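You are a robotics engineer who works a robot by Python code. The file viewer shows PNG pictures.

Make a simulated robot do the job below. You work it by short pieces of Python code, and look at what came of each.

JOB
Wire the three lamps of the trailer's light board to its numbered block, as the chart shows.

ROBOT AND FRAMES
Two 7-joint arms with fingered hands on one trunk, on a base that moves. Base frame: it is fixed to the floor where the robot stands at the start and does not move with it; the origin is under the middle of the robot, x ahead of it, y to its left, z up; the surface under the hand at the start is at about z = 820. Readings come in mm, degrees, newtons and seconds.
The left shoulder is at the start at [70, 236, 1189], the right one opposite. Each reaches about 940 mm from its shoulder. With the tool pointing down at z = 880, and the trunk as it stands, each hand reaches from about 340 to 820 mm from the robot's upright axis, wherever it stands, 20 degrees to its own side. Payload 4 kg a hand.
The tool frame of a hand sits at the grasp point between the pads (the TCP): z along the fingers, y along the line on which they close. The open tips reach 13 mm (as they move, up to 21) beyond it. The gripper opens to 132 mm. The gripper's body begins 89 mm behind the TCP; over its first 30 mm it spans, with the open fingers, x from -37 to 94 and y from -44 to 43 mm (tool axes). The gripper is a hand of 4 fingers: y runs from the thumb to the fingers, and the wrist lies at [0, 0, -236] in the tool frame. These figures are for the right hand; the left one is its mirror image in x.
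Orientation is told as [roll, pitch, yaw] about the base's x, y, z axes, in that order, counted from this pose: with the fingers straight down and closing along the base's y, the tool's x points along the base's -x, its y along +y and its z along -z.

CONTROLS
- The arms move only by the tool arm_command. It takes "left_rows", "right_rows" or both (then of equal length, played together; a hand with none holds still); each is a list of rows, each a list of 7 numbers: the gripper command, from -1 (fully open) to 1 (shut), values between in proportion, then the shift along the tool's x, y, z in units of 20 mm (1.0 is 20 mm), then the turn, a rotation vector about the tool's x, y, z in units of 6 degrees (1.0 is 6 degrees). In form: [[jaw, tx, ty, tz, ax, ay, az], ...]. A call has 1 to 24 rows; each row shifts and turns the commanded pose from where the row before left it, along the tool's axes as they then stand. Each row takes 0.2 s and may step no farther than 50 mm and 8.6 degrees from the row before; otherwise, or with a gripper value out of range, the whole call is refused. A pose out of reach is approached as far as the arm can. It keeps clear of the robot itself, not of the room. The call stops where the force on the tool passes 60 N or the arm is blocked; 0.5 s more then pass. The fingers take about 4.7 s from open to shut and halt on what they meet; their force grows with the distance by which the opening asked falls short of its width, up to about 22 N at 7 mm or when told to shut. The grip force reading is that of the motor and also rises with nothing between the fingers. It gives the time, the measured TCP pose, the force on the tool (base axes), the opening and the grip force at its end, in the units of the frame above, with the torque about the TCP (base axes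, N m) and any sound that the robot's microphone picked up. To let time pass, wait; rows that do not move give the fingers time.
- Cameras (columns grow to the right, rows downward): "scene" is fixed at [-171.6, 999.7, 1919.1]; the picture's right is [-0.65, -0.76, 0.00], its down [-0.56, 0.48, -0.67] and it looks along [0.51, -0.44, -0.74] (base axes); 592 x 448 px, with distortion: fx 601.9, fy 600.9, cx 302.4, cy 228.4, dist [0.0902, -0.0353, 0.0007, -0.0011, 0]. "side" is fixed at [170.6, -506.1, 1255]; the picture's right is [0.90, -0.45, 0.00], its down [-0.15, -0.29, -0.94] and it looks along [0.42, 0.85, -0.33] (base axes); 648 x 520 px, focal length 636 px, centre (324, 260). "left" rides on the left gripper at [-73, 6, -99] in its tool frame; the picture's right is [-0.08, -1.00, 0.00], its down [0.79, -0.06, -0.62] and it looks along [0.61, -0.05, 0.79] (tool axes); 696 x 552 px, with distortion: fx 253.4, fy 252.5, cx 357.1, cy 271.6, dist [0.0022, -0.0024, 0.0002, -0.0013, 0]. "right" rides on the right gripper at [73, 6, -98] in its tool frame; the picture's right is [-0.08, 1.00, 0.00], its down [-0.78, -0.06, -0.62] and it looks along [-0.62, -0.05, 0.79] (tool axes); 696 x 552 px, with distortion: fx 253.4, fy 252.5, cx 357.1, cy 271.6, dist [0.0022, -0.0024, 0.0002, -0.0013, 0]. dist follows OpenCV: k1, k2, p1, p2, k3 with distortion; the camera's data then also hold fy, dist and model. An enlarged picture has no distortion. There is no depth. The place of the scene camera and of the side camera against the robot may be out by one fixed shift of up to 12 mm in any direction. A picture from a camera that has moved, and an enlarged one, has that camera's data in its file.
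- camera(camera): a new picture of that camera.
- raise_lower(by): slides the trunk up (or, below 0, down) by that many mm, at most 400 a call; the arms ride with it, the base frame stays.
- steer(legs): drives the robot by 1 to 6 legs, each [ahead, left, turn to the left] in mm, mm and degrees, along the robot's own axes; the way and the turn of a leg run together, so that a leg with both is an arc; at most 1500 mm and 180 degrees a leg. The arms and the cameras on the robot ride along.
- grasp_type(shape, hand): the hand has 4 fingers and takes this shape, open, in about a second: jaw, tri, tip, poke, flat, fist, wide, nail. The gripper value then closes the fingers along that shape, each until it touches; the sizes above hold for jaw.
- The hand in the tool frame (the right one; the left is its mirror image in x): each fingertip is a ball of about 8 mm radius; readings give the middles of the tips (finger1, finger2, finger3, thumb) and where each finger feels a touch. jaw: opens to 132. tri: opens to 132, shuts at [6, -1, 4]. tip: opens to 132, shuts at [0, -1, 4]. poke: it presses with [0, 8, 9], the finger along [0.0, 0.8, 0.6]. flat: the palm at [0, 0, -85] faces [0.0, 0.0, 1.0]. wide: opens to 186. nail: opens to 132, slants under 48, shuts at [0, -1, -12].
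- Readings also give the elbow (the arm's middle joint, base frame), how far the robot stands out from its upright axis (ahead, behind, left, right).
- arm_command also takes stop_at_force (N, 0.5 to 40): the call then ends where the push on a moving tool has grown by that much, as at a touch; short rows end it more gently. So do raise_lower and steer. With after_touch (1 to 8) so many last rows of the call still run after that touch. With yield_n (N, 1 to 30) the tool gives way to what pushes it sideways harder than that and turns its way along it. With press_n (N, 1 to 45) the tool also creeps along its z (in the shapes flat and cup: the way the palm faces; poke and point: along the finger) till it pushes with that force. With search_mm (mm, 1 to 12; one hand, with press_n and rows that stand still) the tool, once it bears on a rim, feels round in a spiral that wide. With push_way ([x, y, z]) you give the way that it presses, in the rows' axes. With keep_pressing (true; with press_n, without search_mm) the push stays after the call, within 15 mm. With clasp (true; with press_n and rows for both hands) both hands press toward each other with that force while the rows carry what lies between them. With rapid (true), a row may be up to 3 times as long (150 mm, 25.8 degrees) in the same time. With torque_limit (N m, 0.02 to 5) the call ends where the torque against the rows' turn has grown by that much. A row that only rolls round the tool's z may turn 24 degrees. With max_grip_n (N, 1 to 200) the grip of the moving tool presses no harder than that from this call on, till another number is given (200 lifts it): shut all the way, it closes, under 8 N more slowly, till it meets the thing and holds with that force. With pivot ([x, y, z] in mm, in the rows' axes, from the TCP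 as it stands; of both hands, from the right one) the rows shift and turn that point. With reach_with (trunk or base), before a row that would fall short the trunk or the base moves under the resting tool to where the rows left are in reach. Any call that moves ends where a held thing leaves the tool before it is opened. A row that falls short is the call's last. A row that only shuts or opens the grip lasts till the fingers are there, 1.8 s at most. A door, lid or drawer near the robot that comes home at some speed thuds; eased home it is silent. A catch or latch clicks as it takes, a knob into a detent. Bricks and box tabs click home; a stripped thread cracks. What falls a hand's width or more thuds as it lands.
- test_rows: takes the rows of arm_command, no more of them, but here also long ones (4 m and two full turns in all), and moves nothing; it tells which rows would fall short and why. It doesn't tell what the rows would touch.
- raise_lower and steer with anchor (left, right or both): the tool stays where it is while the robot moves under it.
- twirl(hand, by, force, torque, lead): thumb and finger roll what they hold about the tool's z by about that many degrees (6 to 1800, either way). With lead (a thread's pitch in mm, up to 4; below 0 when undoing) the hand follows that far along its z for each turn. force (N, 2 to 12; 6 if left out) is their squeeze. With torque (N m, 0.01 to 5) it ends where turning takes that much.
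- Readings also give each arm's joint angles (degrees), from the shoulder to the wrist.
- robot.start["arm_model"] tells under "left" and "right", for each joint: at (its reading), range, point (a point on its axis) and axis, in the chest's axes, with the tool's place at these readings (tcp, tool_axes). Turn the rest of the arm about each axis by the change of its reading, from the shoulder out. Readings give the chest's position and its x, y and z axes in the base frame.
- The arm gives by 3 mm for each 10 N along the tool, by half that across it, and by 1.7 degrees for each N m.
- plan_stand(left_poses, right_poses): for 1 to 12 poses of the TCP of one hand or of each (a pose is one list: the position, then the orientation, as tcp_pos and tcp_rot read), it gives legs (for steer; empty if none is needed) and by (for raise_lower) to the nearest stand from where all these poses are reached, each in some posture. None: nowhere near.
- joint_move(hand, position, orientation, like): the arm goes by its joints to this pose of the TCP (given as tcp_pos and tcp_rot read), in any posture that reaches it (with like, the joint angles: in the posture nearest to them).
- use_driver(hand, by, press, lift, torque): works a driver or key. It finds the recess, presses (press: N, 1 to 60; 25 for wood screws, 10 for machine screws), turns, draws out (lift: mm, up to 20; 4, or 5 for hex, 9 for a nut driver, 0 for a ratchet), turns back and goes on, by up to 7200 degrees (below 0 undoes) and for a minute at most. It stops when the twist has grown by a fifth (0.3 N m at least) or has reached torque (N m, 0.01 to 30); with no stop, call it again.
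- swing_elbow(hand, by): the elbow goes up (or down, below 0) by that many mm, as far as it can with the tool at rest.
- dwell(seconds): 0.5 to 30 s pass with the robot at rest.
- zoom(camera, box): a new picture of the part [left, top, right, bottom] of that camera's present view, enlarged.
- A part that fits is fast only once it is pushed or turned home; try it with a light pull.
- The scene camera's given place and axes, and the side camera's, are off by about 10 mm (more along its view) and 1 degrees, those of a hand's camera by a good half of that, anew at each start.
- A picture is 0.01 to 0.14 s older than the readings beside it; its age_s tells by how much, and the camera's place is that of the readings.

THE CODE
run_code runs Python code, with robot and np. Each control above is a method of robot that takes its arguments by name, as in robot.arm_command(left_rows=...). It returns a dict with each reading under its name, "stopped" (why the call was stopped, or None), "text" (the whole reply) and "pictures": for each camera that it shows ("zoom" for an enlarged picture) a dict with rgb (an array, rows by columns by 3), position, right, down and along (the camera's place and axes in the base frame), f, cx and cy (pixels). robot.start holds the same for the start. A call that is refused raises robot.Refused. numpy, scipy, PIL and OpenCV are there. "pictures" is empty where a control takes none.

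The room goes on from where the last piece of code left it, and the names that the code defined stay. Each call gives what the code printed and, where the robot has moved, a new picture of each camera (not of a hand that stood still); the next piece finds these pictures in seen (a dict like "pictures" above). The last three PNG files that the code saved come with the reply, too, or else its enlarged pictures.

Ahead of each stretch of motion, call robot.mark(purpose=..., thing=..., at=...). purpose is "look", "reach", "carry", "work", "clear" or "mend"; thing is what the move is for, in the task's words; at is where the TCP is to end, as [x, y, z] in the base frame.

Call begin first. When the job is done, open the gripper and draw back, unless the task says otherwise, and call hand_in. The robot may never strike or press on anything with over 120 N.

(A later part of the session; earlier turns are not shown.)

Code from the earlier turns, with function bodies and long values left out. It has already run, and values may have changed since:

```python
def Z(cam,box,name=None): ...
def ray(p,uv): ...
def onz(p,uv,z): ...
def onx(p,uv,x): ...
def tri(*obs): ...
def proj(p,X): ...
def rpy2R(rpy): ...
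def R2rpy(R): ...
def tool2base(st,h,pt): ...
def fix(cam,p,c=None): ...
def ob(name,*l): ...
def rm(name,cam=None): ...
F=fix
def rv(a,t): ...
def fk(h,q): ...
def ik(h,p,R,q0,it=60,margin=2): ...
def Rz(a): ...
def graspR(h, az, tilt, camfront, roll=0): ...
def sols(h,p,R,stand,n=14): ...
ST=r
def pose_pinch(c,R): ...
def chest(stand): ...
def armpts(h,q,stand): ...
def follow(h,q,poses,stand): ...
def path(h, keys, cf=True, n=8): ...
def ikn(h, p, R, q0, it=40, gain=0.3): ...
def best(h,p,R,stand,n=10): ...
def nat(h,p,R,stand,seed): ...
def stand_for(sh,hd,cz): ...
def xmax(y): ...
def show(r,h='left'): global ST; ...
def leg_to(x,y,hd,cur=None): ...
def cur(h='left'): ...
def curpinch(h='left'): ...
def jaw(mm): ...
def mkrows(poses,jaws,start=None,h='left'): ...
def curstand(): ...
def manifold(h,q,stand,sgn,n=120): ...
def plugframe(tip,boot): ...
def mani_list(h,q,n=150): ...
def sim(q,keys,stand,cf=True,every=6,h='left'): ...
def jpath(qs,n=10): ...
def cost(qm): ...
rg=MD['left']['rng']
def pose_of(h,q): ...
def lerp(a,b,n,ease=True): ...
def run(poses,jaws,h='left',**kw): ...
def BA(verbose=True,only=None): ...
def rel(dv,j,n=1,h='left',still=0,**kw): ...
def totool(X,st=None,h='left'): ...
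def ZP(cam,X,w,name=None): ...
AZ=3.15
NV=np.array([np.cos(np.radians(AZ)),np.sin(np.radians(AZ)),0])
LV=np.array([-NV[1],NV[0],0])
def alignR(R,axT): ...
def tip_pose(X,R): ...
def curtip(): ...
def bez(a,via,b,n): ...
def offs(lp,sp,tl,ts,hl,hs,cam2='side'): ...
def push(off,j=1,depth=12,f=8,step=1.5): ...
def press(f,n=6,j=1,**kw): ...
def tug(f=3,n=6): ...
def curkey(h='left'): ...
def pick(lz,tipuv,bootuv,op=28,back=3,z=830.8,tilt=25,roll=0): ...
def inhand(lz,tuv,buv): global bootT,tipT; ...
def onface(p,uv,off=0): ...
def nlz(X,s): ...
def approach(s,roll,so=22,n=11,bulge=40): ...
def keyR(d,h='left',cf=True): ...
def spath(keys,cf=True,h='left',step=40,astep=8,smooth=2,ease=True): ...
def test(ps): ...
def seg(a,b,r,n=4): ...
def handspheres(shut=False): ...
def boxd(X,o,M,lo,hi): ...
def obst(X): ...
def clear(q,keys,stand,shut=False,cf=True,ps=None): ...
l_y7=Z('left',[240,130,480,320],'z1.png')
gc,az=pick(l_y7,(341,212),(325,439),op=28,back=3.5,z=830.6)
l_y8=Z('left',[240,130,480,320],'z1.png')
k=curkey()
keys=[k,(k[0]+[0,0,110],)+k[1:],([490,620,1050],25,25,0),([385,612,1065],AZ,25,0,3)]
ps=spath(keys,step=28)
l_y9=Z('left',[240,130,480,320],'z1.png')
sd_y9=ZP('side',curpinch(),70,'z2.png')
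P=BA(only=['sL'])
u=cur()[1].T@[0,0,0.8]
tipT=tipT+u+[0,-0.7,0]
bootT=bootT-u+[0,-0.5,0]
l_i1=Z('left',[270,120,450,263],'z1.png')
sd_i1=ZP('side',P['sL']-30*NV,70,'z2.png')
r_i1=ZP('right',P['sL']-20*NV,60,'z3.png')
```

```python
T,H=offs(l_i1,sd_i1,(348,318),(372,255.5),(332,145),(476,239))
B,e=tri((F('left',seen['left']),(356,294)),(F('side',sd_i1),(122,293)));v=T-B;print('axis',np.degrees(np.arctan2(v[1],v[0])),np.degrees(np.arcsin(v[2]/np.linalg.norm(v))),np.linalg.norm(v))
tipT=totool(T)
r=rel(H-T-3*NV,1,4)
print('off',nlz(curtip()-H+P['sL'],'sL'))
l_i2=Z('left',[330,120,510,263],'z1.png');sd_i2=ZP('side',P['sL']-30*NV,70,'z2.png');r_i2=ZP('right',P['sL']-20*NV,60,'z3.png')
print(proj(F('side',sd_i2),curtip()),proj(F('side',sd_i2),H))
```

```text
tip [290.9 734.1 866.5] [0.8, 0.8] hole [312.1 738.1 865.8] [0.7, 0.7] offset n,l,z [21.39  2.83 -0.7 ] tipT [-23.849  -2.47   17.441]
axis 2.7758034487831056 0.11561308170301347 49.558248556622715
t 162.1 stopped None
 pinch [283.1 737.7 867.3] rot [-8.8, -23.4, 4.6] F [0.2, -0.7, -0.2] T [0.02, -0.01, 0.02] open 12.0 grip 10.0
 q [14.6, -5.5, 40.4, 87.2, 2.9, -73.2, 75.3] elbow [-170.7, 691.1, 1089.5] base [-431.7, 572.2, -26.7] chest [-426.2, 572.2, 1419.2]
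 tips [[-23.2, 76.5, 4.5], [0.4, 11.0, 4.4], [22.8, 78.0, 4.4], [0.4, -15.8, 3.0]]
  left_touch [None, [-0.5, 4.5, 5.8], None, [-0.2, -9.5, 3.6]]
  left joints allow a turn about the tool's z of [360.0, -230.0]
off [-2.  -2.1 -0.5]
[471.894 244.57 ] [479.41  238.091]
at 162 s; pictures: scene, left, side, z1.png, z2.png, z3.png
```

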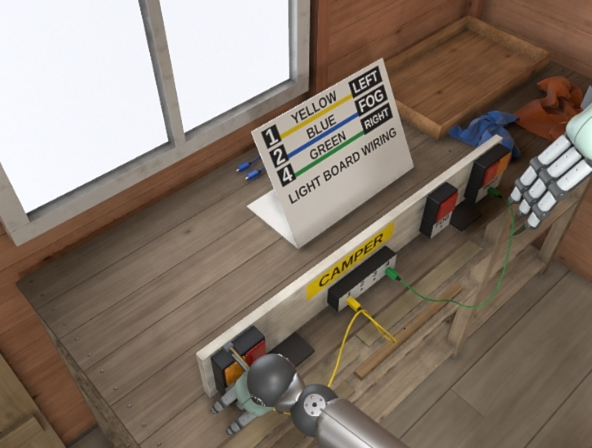

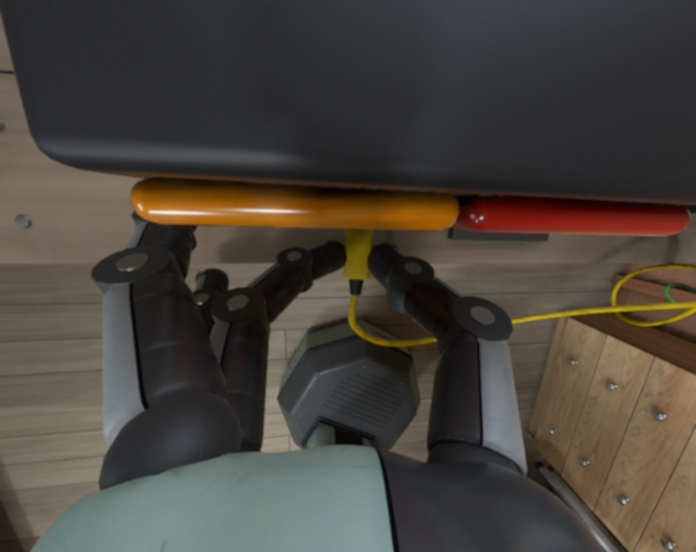

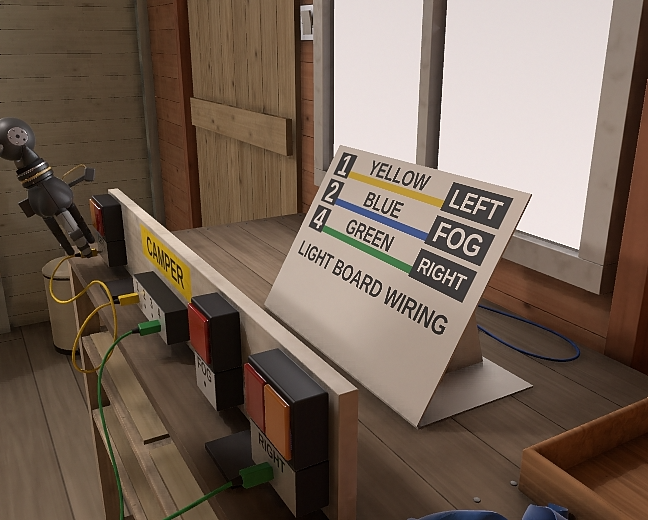

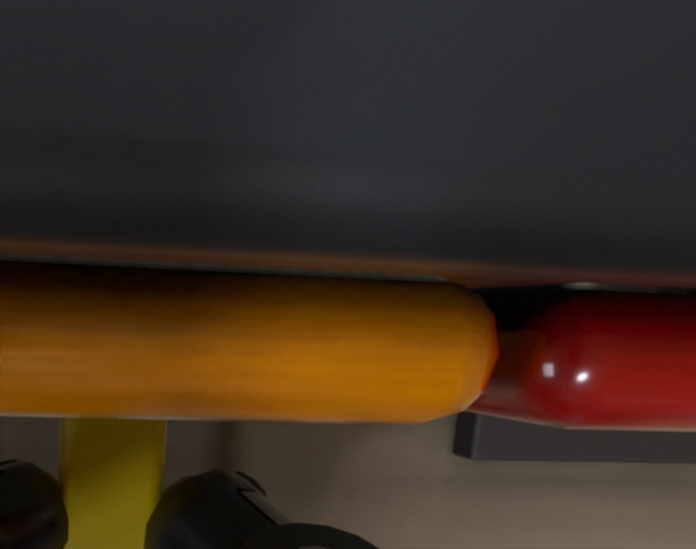

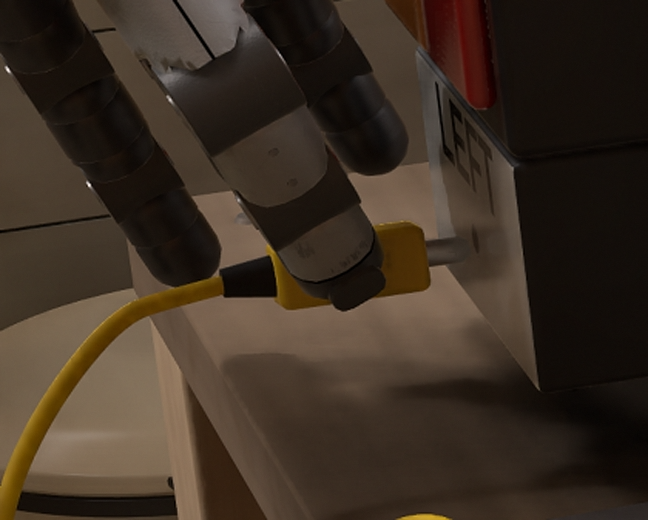

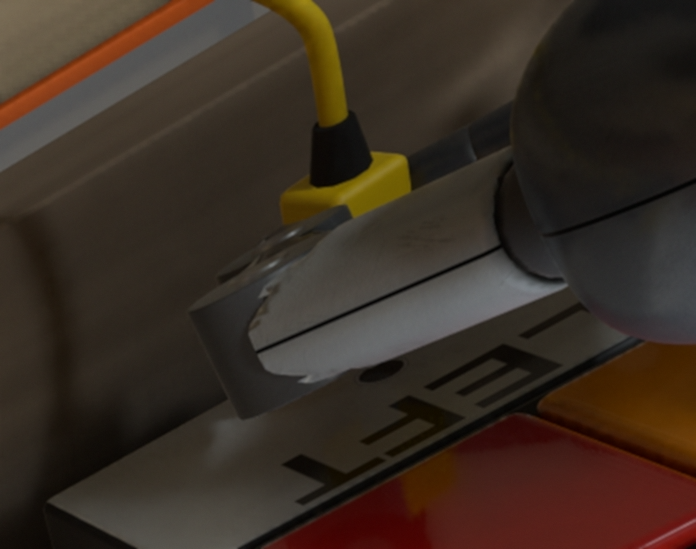

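```python
B1,e1=tri((F('right',r_i1),(310,30)),(F('side',sd_i1),(122,293)));B2,e2=tri((F('right',r_i2),(333.5,121.5)),(F('side',sd_i2),(222,287)))
print(B2-B1,e1,e2);print('off',nlz(T+B2-B1-H+P['sL'],'sL'))
Tr,e1=tri((F('right',r_i1),(348,279)),(F('side',sd_i1),(372,255.5)));Hr,e2=tri((F('right',r_i1),(380.5,371.5)),(F('side',sd_i1),(476,239)));print('right/side off before',nlz(Tr-Hr+P['sL'],'sL'),e1,e2)
# lens split as a lateral reference
def latplane(p,uv,z): return onz(p,uv,z)@LV
A=F('left',l_i2)
for z in (950,954,958): print(z,'split minus pin',latplane(A,(508,350),z)-onz(F('left',seen['left']),(360,202.5),864.5)@LV)
```

```text
[19.4  3.4 -2.6] [0.6, 0.6] [0.7, 0.7]
off [-1.8 -0.5 -1.9]
right/side off before [-21.6  -2.7   0.8] [0.3, 0.3] [0.4, 0.4]
950 split minus pin -4.878986340120946
954 split minus pin -2.4340409636774893
958 split minus pin 0.010904412766080895
at 162 s; pictures: none, as the robot has not moved
```

```python
robot.mark(purpose='work',thing='yellow plug into LEFT lamp',at=(cur()[0]+12*NV).tolist())
p,R=cur();mk=lambda v:[1]+(R.T@np.array(v)/20).tolist()+[0,0,0]
r=show(robot.arm_command(left_rows=[mk(0.7*LV+[0,0,1.6]),mk(0.5*NV)]+[mk(1.5*NV)]*6,stop_at_force=8))
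dep=(curtip()-H)@NV;print('depth',dep)
if dep>3.5: r=press(16,7);print('depth',(curtip()-H)@NV)
sd_i3=ZP('side',P['sL']-30*NV,70,'z2.png')
```

```text
t 164.3 stopped None
 pinch [287.3 738.5 870. ] rot [-8.8, -23.1, 4.6] F [-4.8, 0.0, 0.8] T [0.0, 0.03, 0.0] open 12.1 grip 22.3
 q [15.5, -4.7, 40.3, 85.9, 3.1, -73.2, 75.3] elbow [-159.7, 690.2, 1088.9] base [-431.8, 572.2, -26.7] chest [-428.1, 572.0, 1419.2]
 tips [[-23.2, 76.5, 4.5], [-0.1, 10.9, 4.2], [22.8, 78.0, 4.4], [0.2, -15.0, 2.5]]
  left_touch [None, [0.3, 4.9, 4.7], None, [-0.7, -9.0, 3.3]]
  left joints allow a turn about the tool's z of [360.0, -230.0]
depth 2.1877972746216705
at 164 s; pictures: scene, left, side, z2.png
```

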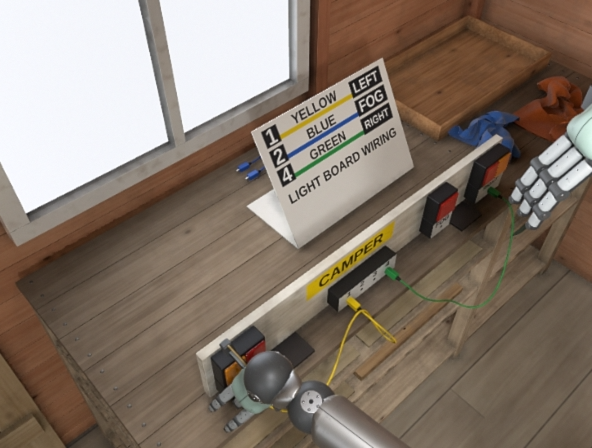

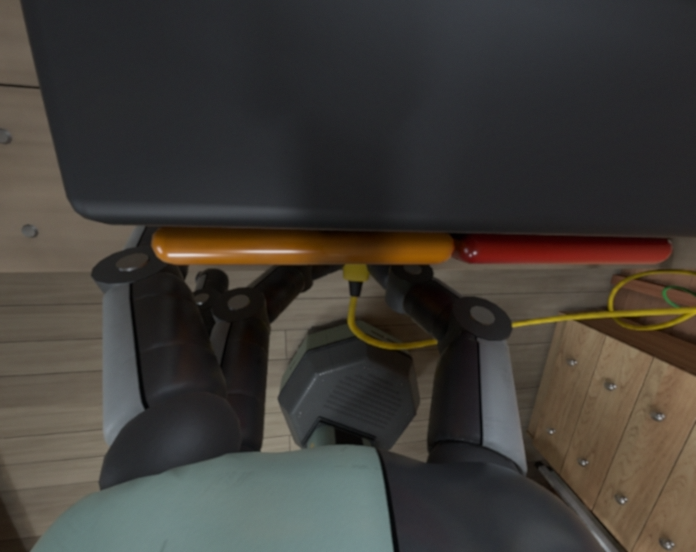

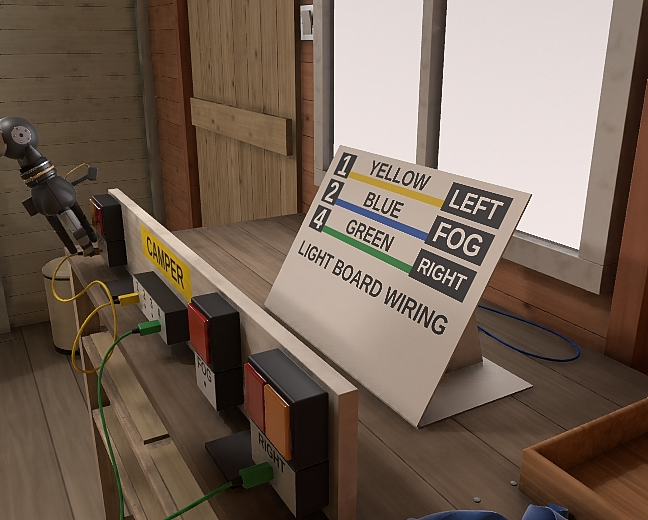

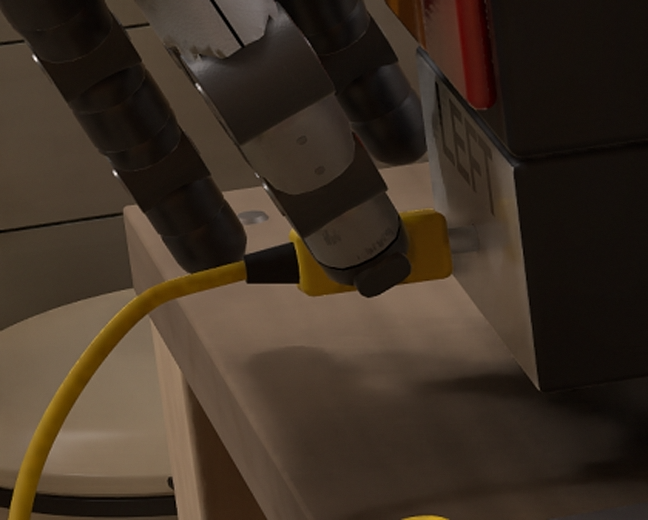

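```python
r=press(16,8);print('depth',(curtip()-H)@NV)
sd_i3=ZP('side',P['sL']-30*NV,70,'z2.png')
```

```text
t 166.1 stopped None
 pinch [295.8 738.8 867.7] rot [-8.7, -22.9, 4.6] F [-12.4, -0.7, 0.9] T [0.03, 0.01, 0.01] open 12.9 grip 22.2
 q [16.7, -3.7, 40.2, 83.8, 3.4, -73.0, 75.3] elbow [-154.9, 693.1, 1093.7] base [-431.8, 572.2, -26.7] chest [-428.8, 573.0, 1418.1]
 tips [[-23.2, 76.5, 4.5], [-0.1, 10.9, 4.2], [22.8, 78.0, 4.4], [0.2, -15.0, 2.5]]
  left_mean force [-10.04, 0.14, 0.89]
  left_touch [None, [-0.3, 6.2, 3.7], None, [0.0, -7.7, 1.8]]
  right_mean force [0.09, -0.05, 0.24]
  left joints allow a turn about the tool's z of [360.0, -230.0]
  heard snap
['clock: 166.1', "left joints allow a turn about the tool's z of: [360.0, -230.0]", 'heard: snap']
depth 10.672520393131382
at 166 s; pictures: scene, left, side, z2.png
```

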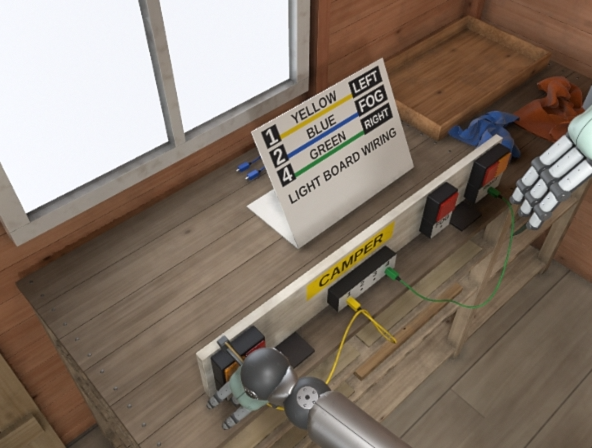

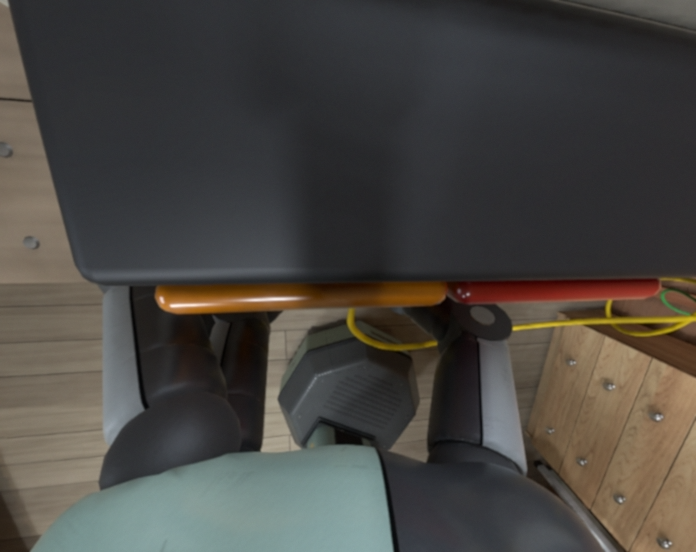

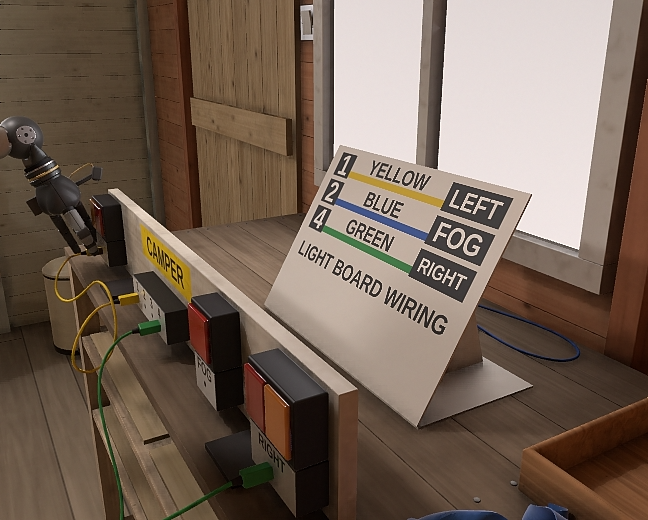

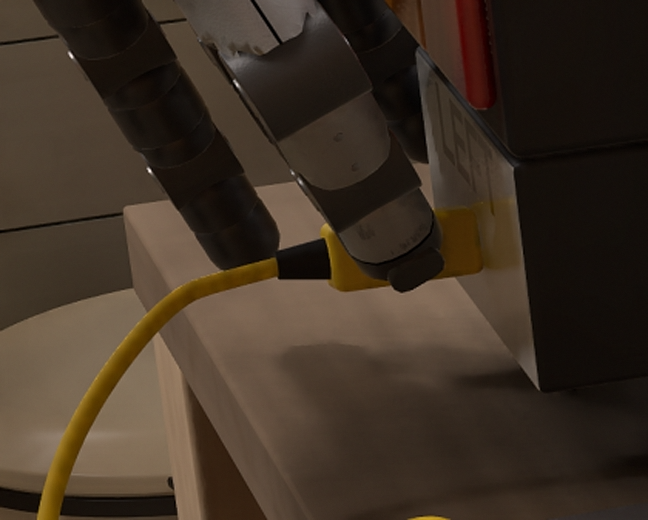

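```python
r=tug(1.5,5);dep=(curtip()-H)@NV;print('depth',dep)
if dep>7.5:
    robot.mark(purpose='clear',thing='yellow plug in LEFT lamp',at=[250,735,1030])
    r=show(robot.arm_command(left_rows=[[jaw(24),0,0,0,0,0,0]]))
a=ZP('side',P['sL']-30*NV,70,'z2.png')
def handclear(p,R,shut=False):
    C,Rr=handspheres(shut);X=p+C@R.T;D={o:round(float((dv-Rr).min())) for o,dv in obst(X).items() if (dv-Rr).min()<40};D['table']=round(float((X[:16,2]-Rr[:16]).min()-820));return D
def armclear(q,stand):
    a=armpts('left',q,stand);A=seg(a[1],a[3],58,6)+seg(a[3],a[4],42,12)+seg(a[4],a[5],42,3)
    X=np.array([s[0] for s in A]);rr=np.array([s[1] for s in A]);return min((dv-rr).min() for dv in obst(X).values())
BL={}
for nm in ('b1','b2'):
    c,az,d=plugframe(P[nm+'tip'],P[nm+'boot']);g=c-3*d;g[2]=831;BL[nm]=(g,az)
    for cf in (True,False):
        for tilt in (5,14,25):
            for roll in (0,-5):
                print(nm,cf,tilt,roll,handclear(*pose_pinch(g,graspR('left',az,tilt,cf,roll))))
print(BL)
```

```text
t 167.6 stopped None
 pinch [294.3 738.4 868.1] rot [-8.7, -23.5, 4.7] F [4.1, 0.7, -1.0] T [0.0, -0.04, 0.04] open 11.7 grip 22.1
 q [15.9, -4.5, 40.3, 85.4, 3.3, -72.8, 75.1] elbow [-162.7, 694.3, 1091.8] base [-431.7, 572.2, -26.7] chest [-425.9, 572.0, 1418.8]
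 tips [[-22.9, 77.7, 3.2], [0.1, 9.9, 4.1], [22.8, 76.4, 4.7], [0.2, -15.0, 2.5]]
  left_mean force [1.49, 0.38, -1.12]
  left_touch [None, [-0.3, 5.8, 3.9], None, [0.0, -8.2, 2.9]]
  right_mean force [-0.08, 0.42, 0.06]
  left joints allow a turn about the tool's z of [360.0, -230.0]
depth 9.2243032656134
t 170.1 stopped None
 pinch [294.8 738.4 868.2] rot [-8.8, -23.3, 4.6] F [0.7, 0.7, 0.4] T [0.01, 0.03, -0.03] open 24.4 grip 0.0
 q [16.1, -4.3, 40.3, 85.0, 3.4, -72.9, 75.1] elbow [-157.8, 692.2, 1090.6] base [-431.7, 572.2, -26.7] chest [-424.7, 571.8, 1418.9]
 tips [[-23.1, 100.3, -9.9], [-0.1, 20.2, 4.5], [22.6, 100.6, -11.3], [-0.2, -21.1, 3.8]]
  left_mean force [0.43, -0.26, -0.41]
  right_mean force [0.06, -0.17, 0.05]
  left joints allow a turn about the tool's z of [360.0, -230.0]
b1 True 5 0 {'gusset': 20, 'wall': 15, 'frame': -2, 'table': 17}
b1 True 5 -5 {'gusset': 19, 'wall': 19, 'frame': 2, 'table': 8}
b1 True 14 0 {'gusset': 18, 'wall': 15, 'frame': 0, 'table': 13}
b1 True 14 -5 {'gusset': 17, 'wall': 19, 'frame': 3, 'table': 4}
b1 True 25 0 {'gusset': 16, 'wall': 15, 'frame': 3, 'table': 8}
b1 True 25 -5 {'gusset': 14, 'wall': 19, 'frame': 4, 'table': -1}
b1 False 5 0 {'wall': -30, 'frame': -11, 'table': 17}
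b1 False 5 -5 {'wall': -28, 'frame': -8, 'table': 26}
b1 False 14 0 {'wall': -30, 'frame': -12, 'table': 13}
b1 False 14 -5 {'wall': -28, 'frame': -8, 'table': 22}
b1 False 25 0 {'wall': -30, 'frame': -12, 'table': 8}
b1 False 25 -5 {'wall': -29, 'frame': -7, 'table': 17}
b2 True 5 0 {'gusset': 5, 'frame': 34, 'table': 17}
b2 True 5 -5 {'gusset': 4, 'frame': 36, 'table': 8}
b2 True 14 0 {'gusset': -2, 'frame': 34, 'table': 13}
b2 True 14 -5 {'gusset': -3, 'frame': 36, 'table': 4}
b2 True 25 0 {'gusset': -7, 'frame': 36, 'table': 8}
b2 True 25 -5 {'gusset': -11, 'frame': 37, 'table': -1}
b2 False 5 0 {'gusset': 18, 'wall': 10, 'frame': 17, 'table': 17}
b2 False 5 -5 {'gusset': 14, 'wall': 12, 'frame': 14, 'table': 26}
b2 False 14 0 {'gusset': 19, 'wall': 10, 'frame': 15, 'table': 13}
b2 False 14 -5 {'gusset': 15, 'wall': 11, 'frame': 13, 'table': 22}
b2 False 25 0 {'gusset': 21, 'wall': 10, 'frame': 14, 'table': 8}
b2 False 25 -5 {'gusset': 18, 'wall': 11, 'frame': 12, 'table': 17}
{'b1': (array([838.71, 365.03, 831.  ]), np.float64(92.24140746142487)), 'b2': (array([798.841, 364.028, 831.   ]), np.float64(92.72764059445068))}
at 170 s; pictures: scene, left, side, z2.png
```

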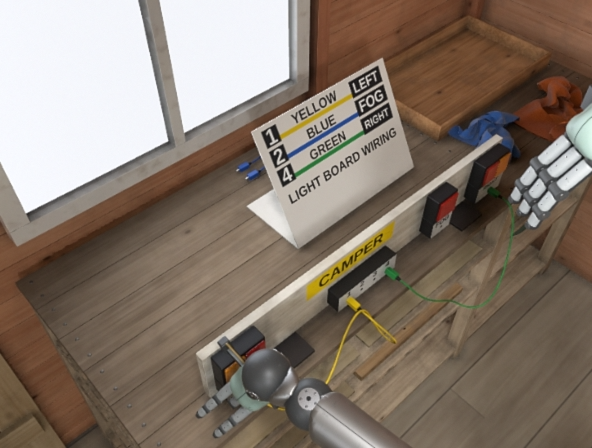

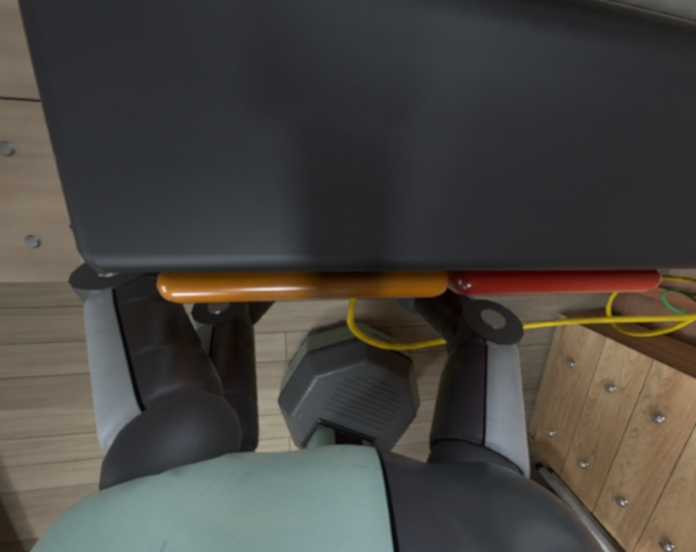

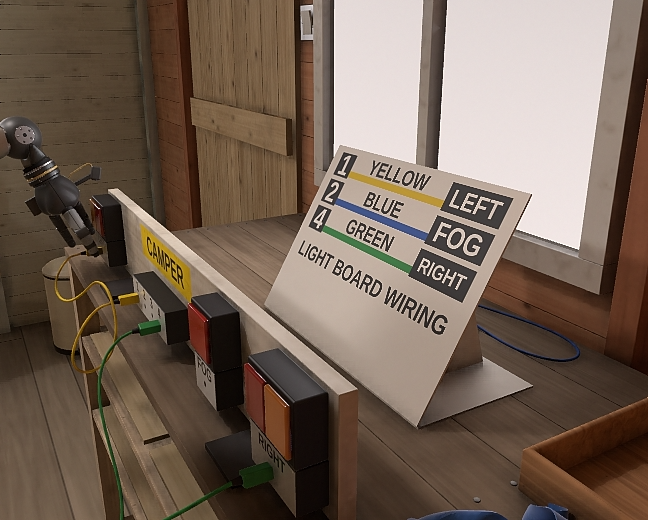

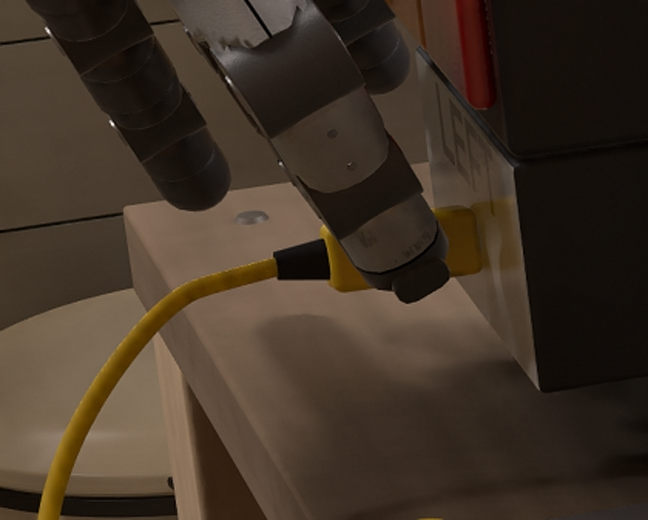

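```python
gB,azB=BL['b2'];RB=graspR('left',azB-3.5,10,True,0);pB,_=pose_pinch(gB,RB);print(handclear(pB,RB))
out=[]
for hd in (-27,-45,-65):
  for shy in (330,450,580):
    for cz in (1300,1419):
        stand=stand_for((0,shy),hd,cz);stand=(round(xmax(stand[1])),)+stand[1:]
        fam=[]
        for mg,q,el in sols('left',pB,RB,stand,8):
            if any(min(np.abs(q-a).max() for a in f_)<10 for f_ in fam): continue
            fam.append(mani_list('left',q,60))
        for f_ in fam:
            sc=[(min(armclear(q,stand),3*np.minimum(q-rg[:,0],rg[:,1]-q).min()),q) for q in f_[::2]]
            s_,q=max(sc,key=lambda a:a[0])
            if s_>10: print(stand,round(armclear(q,stand)),q.round(),armpts('left',q,stand)[3].round())
```

```text
{'gusset': 5, 'frame': 34, 'table': 15}
(-24, 215, -45, 1300) 46 [ 83.  29. 124.  43.  58.  26.  54.] [ 530.  259. 1251.]
(-24, 215, -45, 1300) 45 [  80.   54. -119.   36.  -67.   17.  -58.] [ 535.  363. 1248.]
(-31, 335, -45, 1300) 14 [  62.   38.  -17.   11.  -65.  -65. -102.] [ 516.  413. 1198.]
(-31, 335, -45, 1300) 21 [  79.   34. -138.   21.  -63.   37.  -46.] [ 515.  368. 1222.]
(-31, 335, -45, 1300) 38 [ 81.  26. 132.  26.  60.  38.  70.] [ 516.  365. 1232.]
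(-28, 296, -65, 1300) 47 [ 76.  41. 114.  49.  67.  10.  61.] [ 540.  226. 1231.]
(-28, 296, -65, 1300) 47 [  68.   80. -102.   49.  -67.   10.  -53.] [ 554.  398. 1261.]
(-28, 296, -65, 1419) 31 [  22.   54.   17.   15.  -52.  -54. -117.] [ 518.  358. 1250.]
(-28, 296, -65, 1419) 39 [  50.   60. -112.   23.  -48.   31.  -45.] [ 535.  321. 1283.]
(-28, 296, -65, 1419) 14 [ 40.  44.  65.  11.  52. -50. 128.] [ 517.  296. 1250.]
(-36, 416, -65, 1300) 45 [  79.   62. -121.   37.  -67.   21.  -45.] [ 549.  410. 1250.]
(-36, 416, -65, 1300) 47 [ 78.  38. 118.  37.  67.  21.  75.] [ 524.  322. 1235.]
(-36, 416, -65, 1419) 12 [  37.   45.   17.   11.  -29.  -65. -134.] [ 507.  404. 1249.]
at 170 s; pictures: none, as the robot has not moved
```

```python
def anchored(q,s0,s1,n=10):
    o,C=chest(s0);x,R,_,_=fk('left',q);p=o+C@x;R=C@R
    for u in np.linspace(0,1,n+1)[1:]:
        o,C=chest(np.array(s0)*(1-u)+np.array(s1)*u);q,e=ik('left',C.T@(p-o),C.T@R,q)
    return q,e
k=curkey();R=cur()[1];print(k)
keys1=[k,(k[0]-R[:,2]*50-10*NV,)+k[1:],([260,740,1020],8,24,0),([400,790,1250],30,20,0,25)]
q=sim(ST['left_joint angles'],keys1,curstand(),every=4);clear(ST['left_joint angles'],keys1,curstand())
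sB=(-32,320,-65,1320)
a=armpts('left',q,sB);print('after drive',a[3].round(),a[7].round())
o,C=chest(sB);x,R2,_,_=fk('left',q);p0=o+C@x;R2=C@R2
hov=pose_pinch([815,366,1130],RB)
ps=lerp((p0,R2),hov,16);res=follow('left',q,ps,sB)
for qq,e in res[3::4]: print(qq.round(),round(e,1),armpts('left',qq,sB)[3].round())
qh=res[-1][0]
keys2=[([815,366,1130],azB-3.5,10,0),([815,365,960],azB-3.5,10,0),(gB+[0,0,50],azB-3.5,10,0),(gB,azB-3.5,10,0)]
for qq in mani_list('left',qh)[::5]:
    print(qq.round(),armpts('left',qq,sB)[3].round());print('    ->',clear(qq,keys2,sB).round())
```

```text
(array([294.818, 738.36 , 868.186]), np.float64(1.095943818501682), np.float64(23.547480174984297), np.float64(-8.077317595782421))
      [ 263.  743. 1000.] [  8.   7.  20. 106.  15. -92.  89.] 0.1 el [-167.  762. 1084.]
      [ 328.  765. 1139.] [  19.   23.   11.  107.   20. -100.  104.] 0.0 el [ -82.  815. 1129.]
      [ 397.  790. 1253.] [ 33.  30.   7.  99.  22. -98. 113.] 0.0 el [ -14.  820. 1186.]
  clearance {('hand', 'board'): (27, '1/23'), ('hand', 'sL'): (8, '1/23')} maxerr 0.1
after drive [ 449.  256. 1087.] [ 753.  -23. 1154.]
[  29.   40.    7.  100.   29. -110.  128.] 0.0 [ 483.  308. 1108.]
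[  25.   34.   32.  101.   -8. -113.  163.] 34.2 [ 457.  311. 1079.]
[  26.   37.   46.   90.  -23. -113.  170.] 70.7 [ 473.  324. 1093.]
[  86.   57.  -29.    4.   82. -113.  106.] 39.6 [ 553.  292. 1334.]
[  86.   57.  -29.    4.   82. -113.  106.] [ 553.  292. 1334.]
  clearance {('hand', 'wall'): (39, '1/17'), ('hand', 'frame'): (12, '1/17'), ('arm', 'wall'): (25, '1/17'), ('arm', 'frame'): (-2, '2/17'), ('hand', 'chart'): (19, '4/17'), ('hand', 'gusset'): (5, '5/17')} maxerr 619.9
    -> [ 60.  54. 100.   4.  76.  -6.  97.]
at 170 s; pictures: none, as the robot has not moved
```

```python
o,C=chest(sB);qG,e=ik('left',C.T@(pB-o),C.T@RB,[76,41,114,49,67,10,61]);print(qG.round(),e)
for qq in mani_list('left',qG)[::3]: print('  ',qq.round(),round(armclear(qq,sB)),armpts('left',qq,sB)[3].round())
back=[(gB,azB-3.5,10,0),(gB+[0,0,60],azB-3.5,10,0),([810,400,980],azB-3.5,10,0),([760,520,1100],70,10,0,15),([660,580,1150],40,15,0,25)]
qb=sim(qG,back,sB,every=2);clear(qG,back,sB)
q=sim(ST['left_joint angles'],keys1,curstand(),every=40)
s1=(-172,362,-27,1419);s2=(-32,320,-65,1419)
qa,e=anchored(q,s1,s2);print('after anchor',qa.round(),e,armpts('left',qa,sB)[[3,7]].round())
fw=[(armpts('left',qa,sB)[7],30,20,0,25)]+back[::-1][1:]
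sim(qa,fw,sB,every=2);clear(qa,fw,sB)
```

```text
[ 74.  42. 118.  44.  66.  13.  65.] 0.06467920155668594
   [ 96.  49. 147.  59.  23.  36.  26.] 38 [ 550.  276. 1318.]
   [ 92.  47. 141.  57.  33.  33.  34.] 40 [ 547.  266. 1306.]
   [ 88.  45. 136.  54.  43.  30.  42.] 43 [ 544.  258. 1291.]
   [ 83.  44. 130.  51.  51.  25.  50.] 47 [ 541.  254. 1274.]
   [ 79.  43. 124.  47.  59.  20.  58.] 47 [ 538.  252. 1257.]
   [ 74.  42. 118.  44.  66.  13.  65.] 47 [ 534.  254. 1241.]
   [ 69.  41. 110.  40.  71.   5.  72.] 46 [ 531.  257. 1226.]
   [ 65.  41. 103.  36.  75.  -4.  78.] 40 [ 529.  261. 1213.]
   [ 61.  40.  94.  33.  78. -14.  83.] 34 [ 526.  265. 1202.]
   [ 57.  40.  86.  31.  80. -24.  88.] 25 [ 523.  269. 1191.]
   [ 54.  40.  77.  29.  80. -35.  92.] 15 [ 519.  272. 1181.]
   [ 50.  39.  68.  29.  81. -45.  97.] 4 [ 515.  275. 1170.]
   [ 46.  39.  59.  29.  80. -56. 101.] -9 [ 509.  280. 1158.]
   [ 42.  39.  51.  31.  79. -66. 106.] -22 [ 503.  286. 1144.]
   [ 37.  39.  44.  34.  77. -76. 112.] -37 [ 495.  297. 1128.]
   [ 31.  39.  39.  38.  72. -85. 120.] -44 [ 486.  311. 1112.]
   [ 26.  38.  37.  44.  65. -91. 128.] -45 [ 477.  326. 1098.]
   [ 22.  38.  37.  49.  57. -94. 138.] -40 [ 467.  340. 1086.]
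   [ 18.  37.  39.  53.  47. -96. 147.] -35 [ 459.  350. 1076.]
   [ 16.  36.  41.  56.  36. -97. 157.] -39 [ 451.  358. 1069.]
   [ 15.  35.  44.  59.  25. -97. 166.] -42 [ 446.  363. 1064.]
      [799. 366. 891.] [ 81.  39. 110.  51.  70.  12.  61.] 0.0 el [ 534.  234. 1273.]
      [805. 391. 960.] [ 89.  40. 101.  56.  75.  13.  56.] 0.0 el [ 538.  236. 1310.]
      [ 794.  434. 1018.] [92. 37. 90. 71. 78.  5. 40.] 0.1 el [ 531.  218. 1329.]
      [ 772.  484. 1068.] [93. 36. 82. 86. 81. -4. 20.] 0.0 el [ 528.  211. 1338.]
      [ 735.  529. 1111.] [ 96.  36.  77. 102.  82. -11.  -7.] 0.1 el [ 527.  212. 1358.]
      [ 691.  559. 1137.] [103.  37.  73. 117.  82. -16. -37.] 0.1 el [ 526.  223. 1392.]
      [ 657.  580. 1153.] [115.  39.  68. 125.  82. -19. -62.] 0.0 el [ 523.  253. 1437.]
  clearance {('hand', 'gusset'): (-13, '6/24'), ('hand', 'frame'): (21, '7/24'), ('hand', 'chart'): (10, '13/24')} maxerr 0.2
      [ 397.  790. 1253.] [ 33.  30.   7.  99.  22. -98. 113.] 0.0 el [ -14.  820. 1186.]
after anchor [  13.   24.   97.  133.    0. -113.   84.] 4.618152537772281 [[ 391.  365. 1023.]
 [ 659.  575. 1152.]]
      [ 682.  561. 1142.] [   5.   25.   90.  127.    0. -113.  105.] 10.4 el [ 378.  403. 1019.]
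      [ 717.  541. 1124.] [   8.   27.   87.  118.  -16. -113.  134.] 23.9 el [ 396.  392. 1028.]
      [ 753.  510. 1095.] [   7.   30.   80.  107.  -16. -113.  154.] 32.1 el [ 410.  401. 1039.]
      [ 782.  463. 1048.] [  -1.   37.   63.   94.   17. -113.  154.] 30.1 el [ 426.  442. 1062.]
      [801. 414. 993.] [   8.   40.   54.   79.   11. -113.  170.] 73.7 el [ 454.  407. 1077.]
      [802. 377. 928.] [  12.   40.   46.   69.   19. -110.  170.] 0.0 el [ 459.  387. 1079.]
      [798. 363. 854.] [  14.   35.   45.   62.   21. -100.  170.] 0.0 el [ 446.  369. 1064.]
      [798. 363. 835.] [ 14.  35.  45.  59.  20. -97. 170.] 0.0 el [ 444.  365. 1063.]
  clearance {('arm', 'board'): (-11, '2/26'), ('hand', 'chart'): (10, '13/26'), ('hand', 'frame'): (21, '19/26'), ('hand', 'gusset'): (-12, '20/26'), ('arm', 'chart'): (-39, '26/26'), ('arm', 'gusset'): (-14, '25/26')} maxerr 67.0
at 170 s; pictures: none, as the robot has not moved
```

```python
aB=azB-3.5
for sB in [(-26,250,-50,1300),(-28,270,-55,1310)]:
    print(sB)
    o,C=chest(sB);qG,e=ik('left',C.T@(pB-o),C.T@RB,[83,33,124,45,55,26,54]);print(qG.round(),e,armclear(qG,sB))
    back=[(gB,aB,10,0),(gB+[2,0,70],aB,10,0),([815,364,1000],aB,10,0),([815,360,1130],aB,10,0),([740,280,1150],70,10,0,12)]
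    qH=sim(qG,back,sB,every=3);clear(qG,back,sB)
    keys1=[k,(k[0]-R[:,2]*50-10*NV,)+k[1:],([255,742,1030],8,24,0)]
    q1=sim(ST['left_joint angles'],keys1,curstand(),every=40)
    for q in jpath([q1,qH],6):
        a=armpts('left',q,curstand());print('      j',a[3].round(),a[5].round(),a[7].round())
    up=[(gB,aB,10,0),(gB+[2,0,70],aB,10,0),([815,364,1000],aB,10,0),([810,400,1130],80,10,0,10),([760,520,1300],30,10,0,50),([680,620,1385],AZ,10,0,70)]
    print('  lift');qU=sim(qG,up,sB,every=3);clear(qG,up,sB,True)
```

```text
(-26, 250, -50, 1300)
[ 84.  30. 124.  47.  57.  25.  54.] 0.016857817114628536 47.038865401154425
      [805. 363. 934.] [ 96.  27. 115.  56.  63.  28.  51.] 0.0 el [ 530.  238. 1321.]
      [ 814.  362. 1052.] [109.  28. 109.  54.  70.  38.  53.] 0.0 el [ 523.  251. 1390.]
      [ 778.  321. 1144.] [114.  10.  94.  75.  75.  29.  40.] 0.0 el [ 465.  166. 1437.]
      [ 738.  279. 1154.] [111.  -6.  88.  94.  74.  18.  26.] 0.0 el [ 404.   93. 1426.]
  clearance {('hand', 'gusset'): (5, '1/21'), ('hand', 'frame'): (12, '12/21'), ('arm', 'frame'): (39, '13/21'), ('hand', 'wall'): (39, '12/21'), ('hand', 'chart'): (18, '13/21')} maxerr 0.1
      [ 253.  742. 1034.] [  8.  13.  15. 110.  16. -99.  95.] 0.0 el [-156.  792. 1091.]
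      j [-156.  792. 1091.] [ 158.  729. 1250.] [ 253.  742. 1034.]
      j [ -78.  739. 1124.] [ 193.  793. 1344.] [ 383.  810. 1204.]
      j [ -14.  691. 1182.] [ 198.  855. 1405.] [ 411.  932. 1338.]
      j [  32.  652. 1261.] [ 194.  899. 1433.] [ 372. 1044. 1376.]
      j [  55.  623. 1352.] [ 196.  911. 1444.] [ 320. 1079. 1334.]
      j [  54.  605. 1450.] [ 206.  890. 1459.] [ 286. 1020. 1278.]
      j [  26.  598. 1545.] [ 217.  842. 1498.] [ 259.  902. 1273.]
  lift
      [804. 363. 932.] [ 96.  27. 115.  56.  63.  28.  51.] 0.0 el [ 531.  238. 1319.]
      [ 812.  375. 1046.] [107.  23. 104.  63.  68.  29.  45.] 0.0 el [ 516.  227. 1386.]
      [ 801.  415. 1149.] [112.  14.  87.  84.  70.  14.  20.] 0.1 el [ 481.  184. 1428.]
      [ 782.  459. 1218.] [114.  10.  77. 102.  71.  -4. -11.] 0.0 el [ 463.  170. 1448.]
      [ 759.  506. 1278.] [120.  13.  71. 114.  75. -19. -44.] 0.0 el [ 460.  197. 1478.]
      [ 722.  563. 1338.] [138.  19.  65. 120.  82. -27. -84.] 0.0 el [ 438.  279. 1546.]
      [ 676.  620. 1386.] [ 165.   21.   60.  120.   82.  -22. -120.] 0.0 el [ 354.  393. 1609.]
  clearance {('hand', 'gusset'): (6, '1/36'), ('hand', 'frame'): (16, '10/36'), ('arm', 'frame'): (44, '7/36'), ('hand', 'wall'): (43, '10/36'), ('hand', 'chart'): (39, '13/36')} maxerr 0.1
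(-28, 270, -55, 1310)
[ 83.  35. 125.  48.  56.  24.  54.] 0.025206534784695936 47.032143052326646
      [805. 363. 934.] [ 95.  31. 114.  57.  63.  26.  51.] 0.0 el [ 534.  233. 1325.]
      [ 814.  362. 1052.] [109.  31. 106.  57.  70.  36.  52.] 0.0 el [ 527.  242. 1395.]
      [ 778.  321. 1144.] [113.  13.  92.  77.  75.  27.  39.] 0.3 el [ 469.  159. 1441.]
      [ 738.  279. 1154.] [109.  -2.  87.  96.  73.  17.  26.] 0.0 el [ 408.   88. 1429.]
  clearance {('hand', 'gusset'): (5, '1/21'), ('hand', 'frame'): (12, '12/21'), ('arm', 'frame'): (39, '13/21'), ('hand', 'wall'): (39, '12/21'), ('hand', 'chart'): (18, '13/21')} maxerr 0.2
      [ 253.  742. 1034.] [  8.  13.  15. 110.  16. -99.  95.] 0.0 el [-156.  792. 1091.]
      j [-156.  792. 1091.] [ 158.  729. 1250.] [ 253.  742. 1034.]
      j [ -78.  743. 1124.] [ 192.  794. 1347.] [ 382.  813. 1207.]
      j [ -13.  699. 1181.] [ 195.  860. 1411.] [ 408.  939. 1347.]
      j [  35.  664. 1258.] [ 186.  909. 1442.] [ 362. 1059. 1391.]
      j [  60.  638. 1348.] [ 182.  931. 1450.] [ 302. 1107. 1348.]
      j [  61.  622. 1444.] [ 190.  920. 1459.] [ 263. 1059. 1283.]
      j [  38.  618. 1538.] [ 202.  881. 1488.] [ 239.  944. 1263.]
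  lift
      [804. 363. 932.] [ 95.  31. 114.  57.  63.  26.  51.] 0.0 el [ 534.  233. 1323.]
      [ 812.  375. 1046.] [107.  27. 102.  65.  68.  27.  45.] 0.0 el [ 520.  219. 1390.]
      [ 801.  415. 1149.] [111.  18.  85.  86.  70.  12.  19.] 0.0 el [ 487.  178. 1430.]
      [ 782.  459. 1218.] [113.  14.  75. 104.  71.  -6. -12.] 0.0 el [ 470.  166. 1450.]
      [ 759.  506. 1278.] [120.  17.  68. 115.  76. -21. -45.] 0.0 el [ 469.  195. 1482.]
      [ 722.  563. 1338.] [140.  23.  62. 121.  82. -27. -87.] 0.1 el [ 444.  283. 1557.]
      [ 676.  620. 1386.] [ 168.   22.   55.  121.   82.  -22. -122.] 1.9 el [ 359.  397. 1619.]
  clearance {('hand', 'gusset'): (6, '1/36'), ('hand', 'frame'): (16, '10/36'), ('arm', 'frame'): (44, '7/36'), ('hand', 'wall'): (43, '10/36'), ('hand', 'chart'): (39, '13/36')} maxerr 1.9
at 170 s; pictures: none, as the robot has not moved
```

```python
r=run(spath(keys1,step=35),jaw(24))
a=ZP('side',P['sL']-30*NV,70,'z2.png');b=ZP('scene',P['sL']-20*NV,80,'z1.png')
robot.mark(purpose='reach',thing='blue lead, first plug',at=[gB[0],gB[1],835])
qH=np.array([110,-4,90,94,72,18,27.])
pm,Rm=pose_of('left',qH);print(pm)
r=show(robot.joint_move(hand='left',position=pm.tolist(),orientation=R2rpy(Rm).tolist(),like=qH.tolist()))
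print(armpts('left',ST['left_joint angles'],(-32,250,-50,1300)).round())
```

```text
t 171.8 stopped None
 pinch [ 252.3  742.4 1029.6] rot [0.2, -23.8, 8.0] F [0.0, -0.7, 0.3] T [0.03, 0.02, 0.01] open 23.6 grip 0.0
 q [6.9, 13.8, 13.7, 111.9, 16.9, -99.8, 95.5] elbow [-157.4, 801.3, 1088.8] base [-431.7, 572.2, -26.7] chest [-424.8, 571.9, 1418.9]
 tips [[-23.6, 100.2, -8.9], [-0.1, 20.2, 4.5], [22.6, 102.7, -12.6], [-0.2, -21.1, 3.8]]
  left joints allow a turn about the tool's z of [320.0, -110.0]
[ 257.812  915.218 1253.13 ]
t 176.7 stopped None
 pinch [ 257.9  916.4 1248.6] rot [-10.4, -14.0, 97.4] F [-0.2, -0.6, 0.0] T [-0.01, -0.02, 0.01] open 23.6 grip 0.0
 q [109.5, -4.6, 88.9, 94.8, 72.8, 17.5, 27.0] elbow [32.2, 606.6, 1537.7] base [-431.7, 572.2, -26.7] chest [-425.5, 573.0, 1418.2]
 tips [[-23.6, 100.2, -8.9], [-0.1, 20.2, 4.5], [22.6, 102.7, -12.6], [0.4, -21.8, 4.2]]
[[ 137.  298. 1301.]
 [ 193.  345. 1301.]
 [ 250.  265. 1336.]
 [ 407.   96. 1419.]
 [ 639.  256. 1434.]
 [ 674.  252. 1364.]
 [ 687.  262. 1312.]
 [ 731.  294. 1139.]]
at 177 s; pictures: scene, left, side, z2.png, z1.png
```

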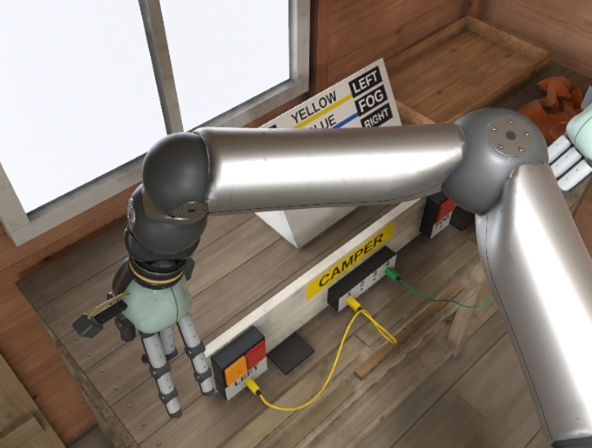

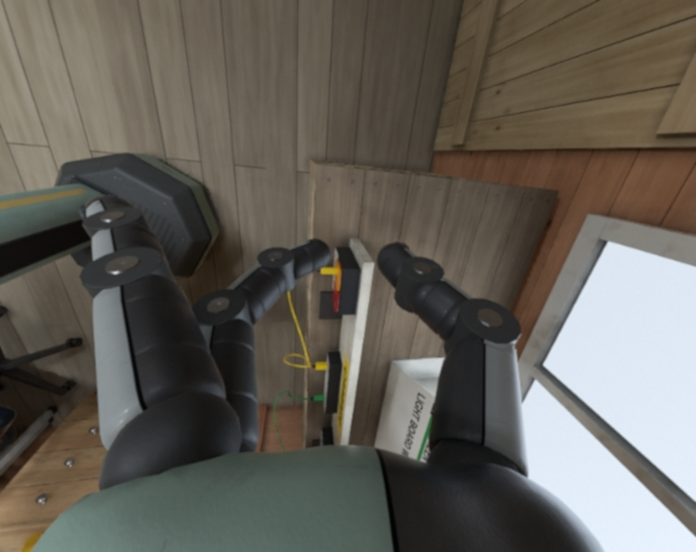

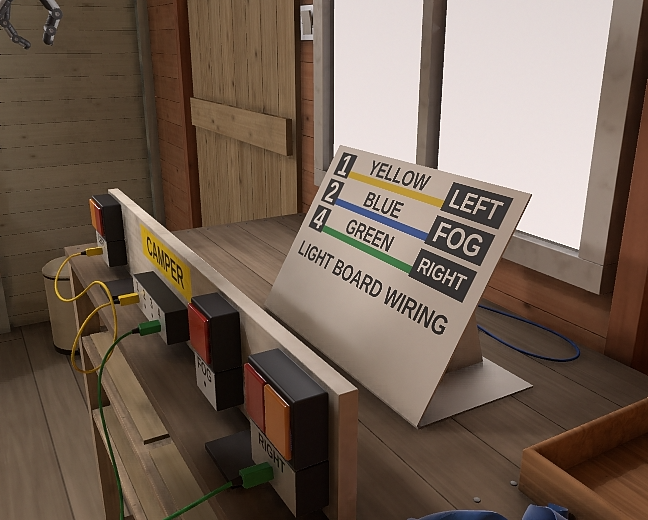

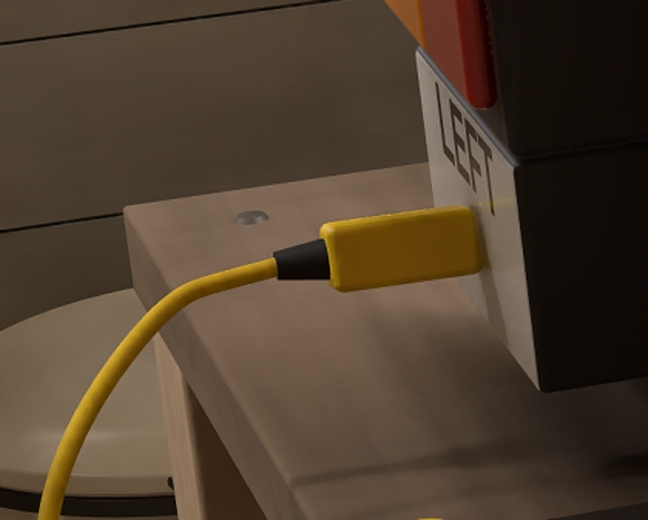

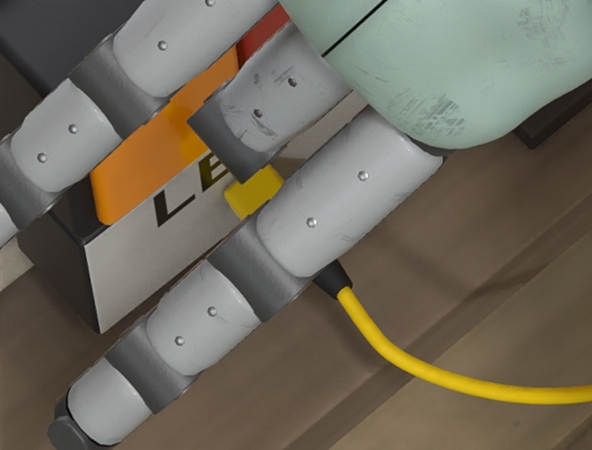

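```python
r=show(robot.steer(legs=[leg_to(-34,250,-51)]))
if not r['stopped']: r=show(robot.raise_lower(by=-115))
def curkey2():
    p,R=cur();return curkey()
print(curkey())
```

```text
t 180.7 stopped None
 pinch [ 739.   276.  1250.5] rot [-10.6, -13.8, 73.2] F [0.0, -0.2, -0.6] T [-0.02, -0.02, 0.05] open 23.6 grip 0.1
 q [109.5, -4.5, 88.8, 94.8, 72.8, 17.4, 27.0] elbow [408.1, 86.4, 1535.6] base [-26.4, 246.4, -51.5] chest [-24.6, 244.2, 1418.9]
 tips [[-23.6, 100.2, -8.9], [-0.1, 20.2, 4.5], [22.6, 102.7, -12.6], [0.4, -21.8, 4.2]]
t 182.7 stopped None
 pinch [ 740.7  275.2 1134.7] rot [-10.5, -13.9, 73.2] F [0.1, 0.3, 0.0] T [-0.02, -0.01, 0.0] open 23.6 grip 0.0
 q [109.7, -4.5, 89.0, 94.7, 72.7, 17.6, 27.0] elbow [405.5, 85.9, 1422.7] base [-26.3, 246.4, -51.5] chest [-24.7, 243.7, 1303.6]
 tips [[-23.6, 100.2, -8.9], [-0.1, 20.2, 4.5], [22.6, 102.7, -12.6], [0.4, -21.8, 4.2]]
(array([ 740.657,  275.217, 1134.693]), np.float64(70.65066724155089), np.float64(14.127316660674747), np.float64(-10.189188790981449))
at 183 s; pictures: scene, right, left, side
```

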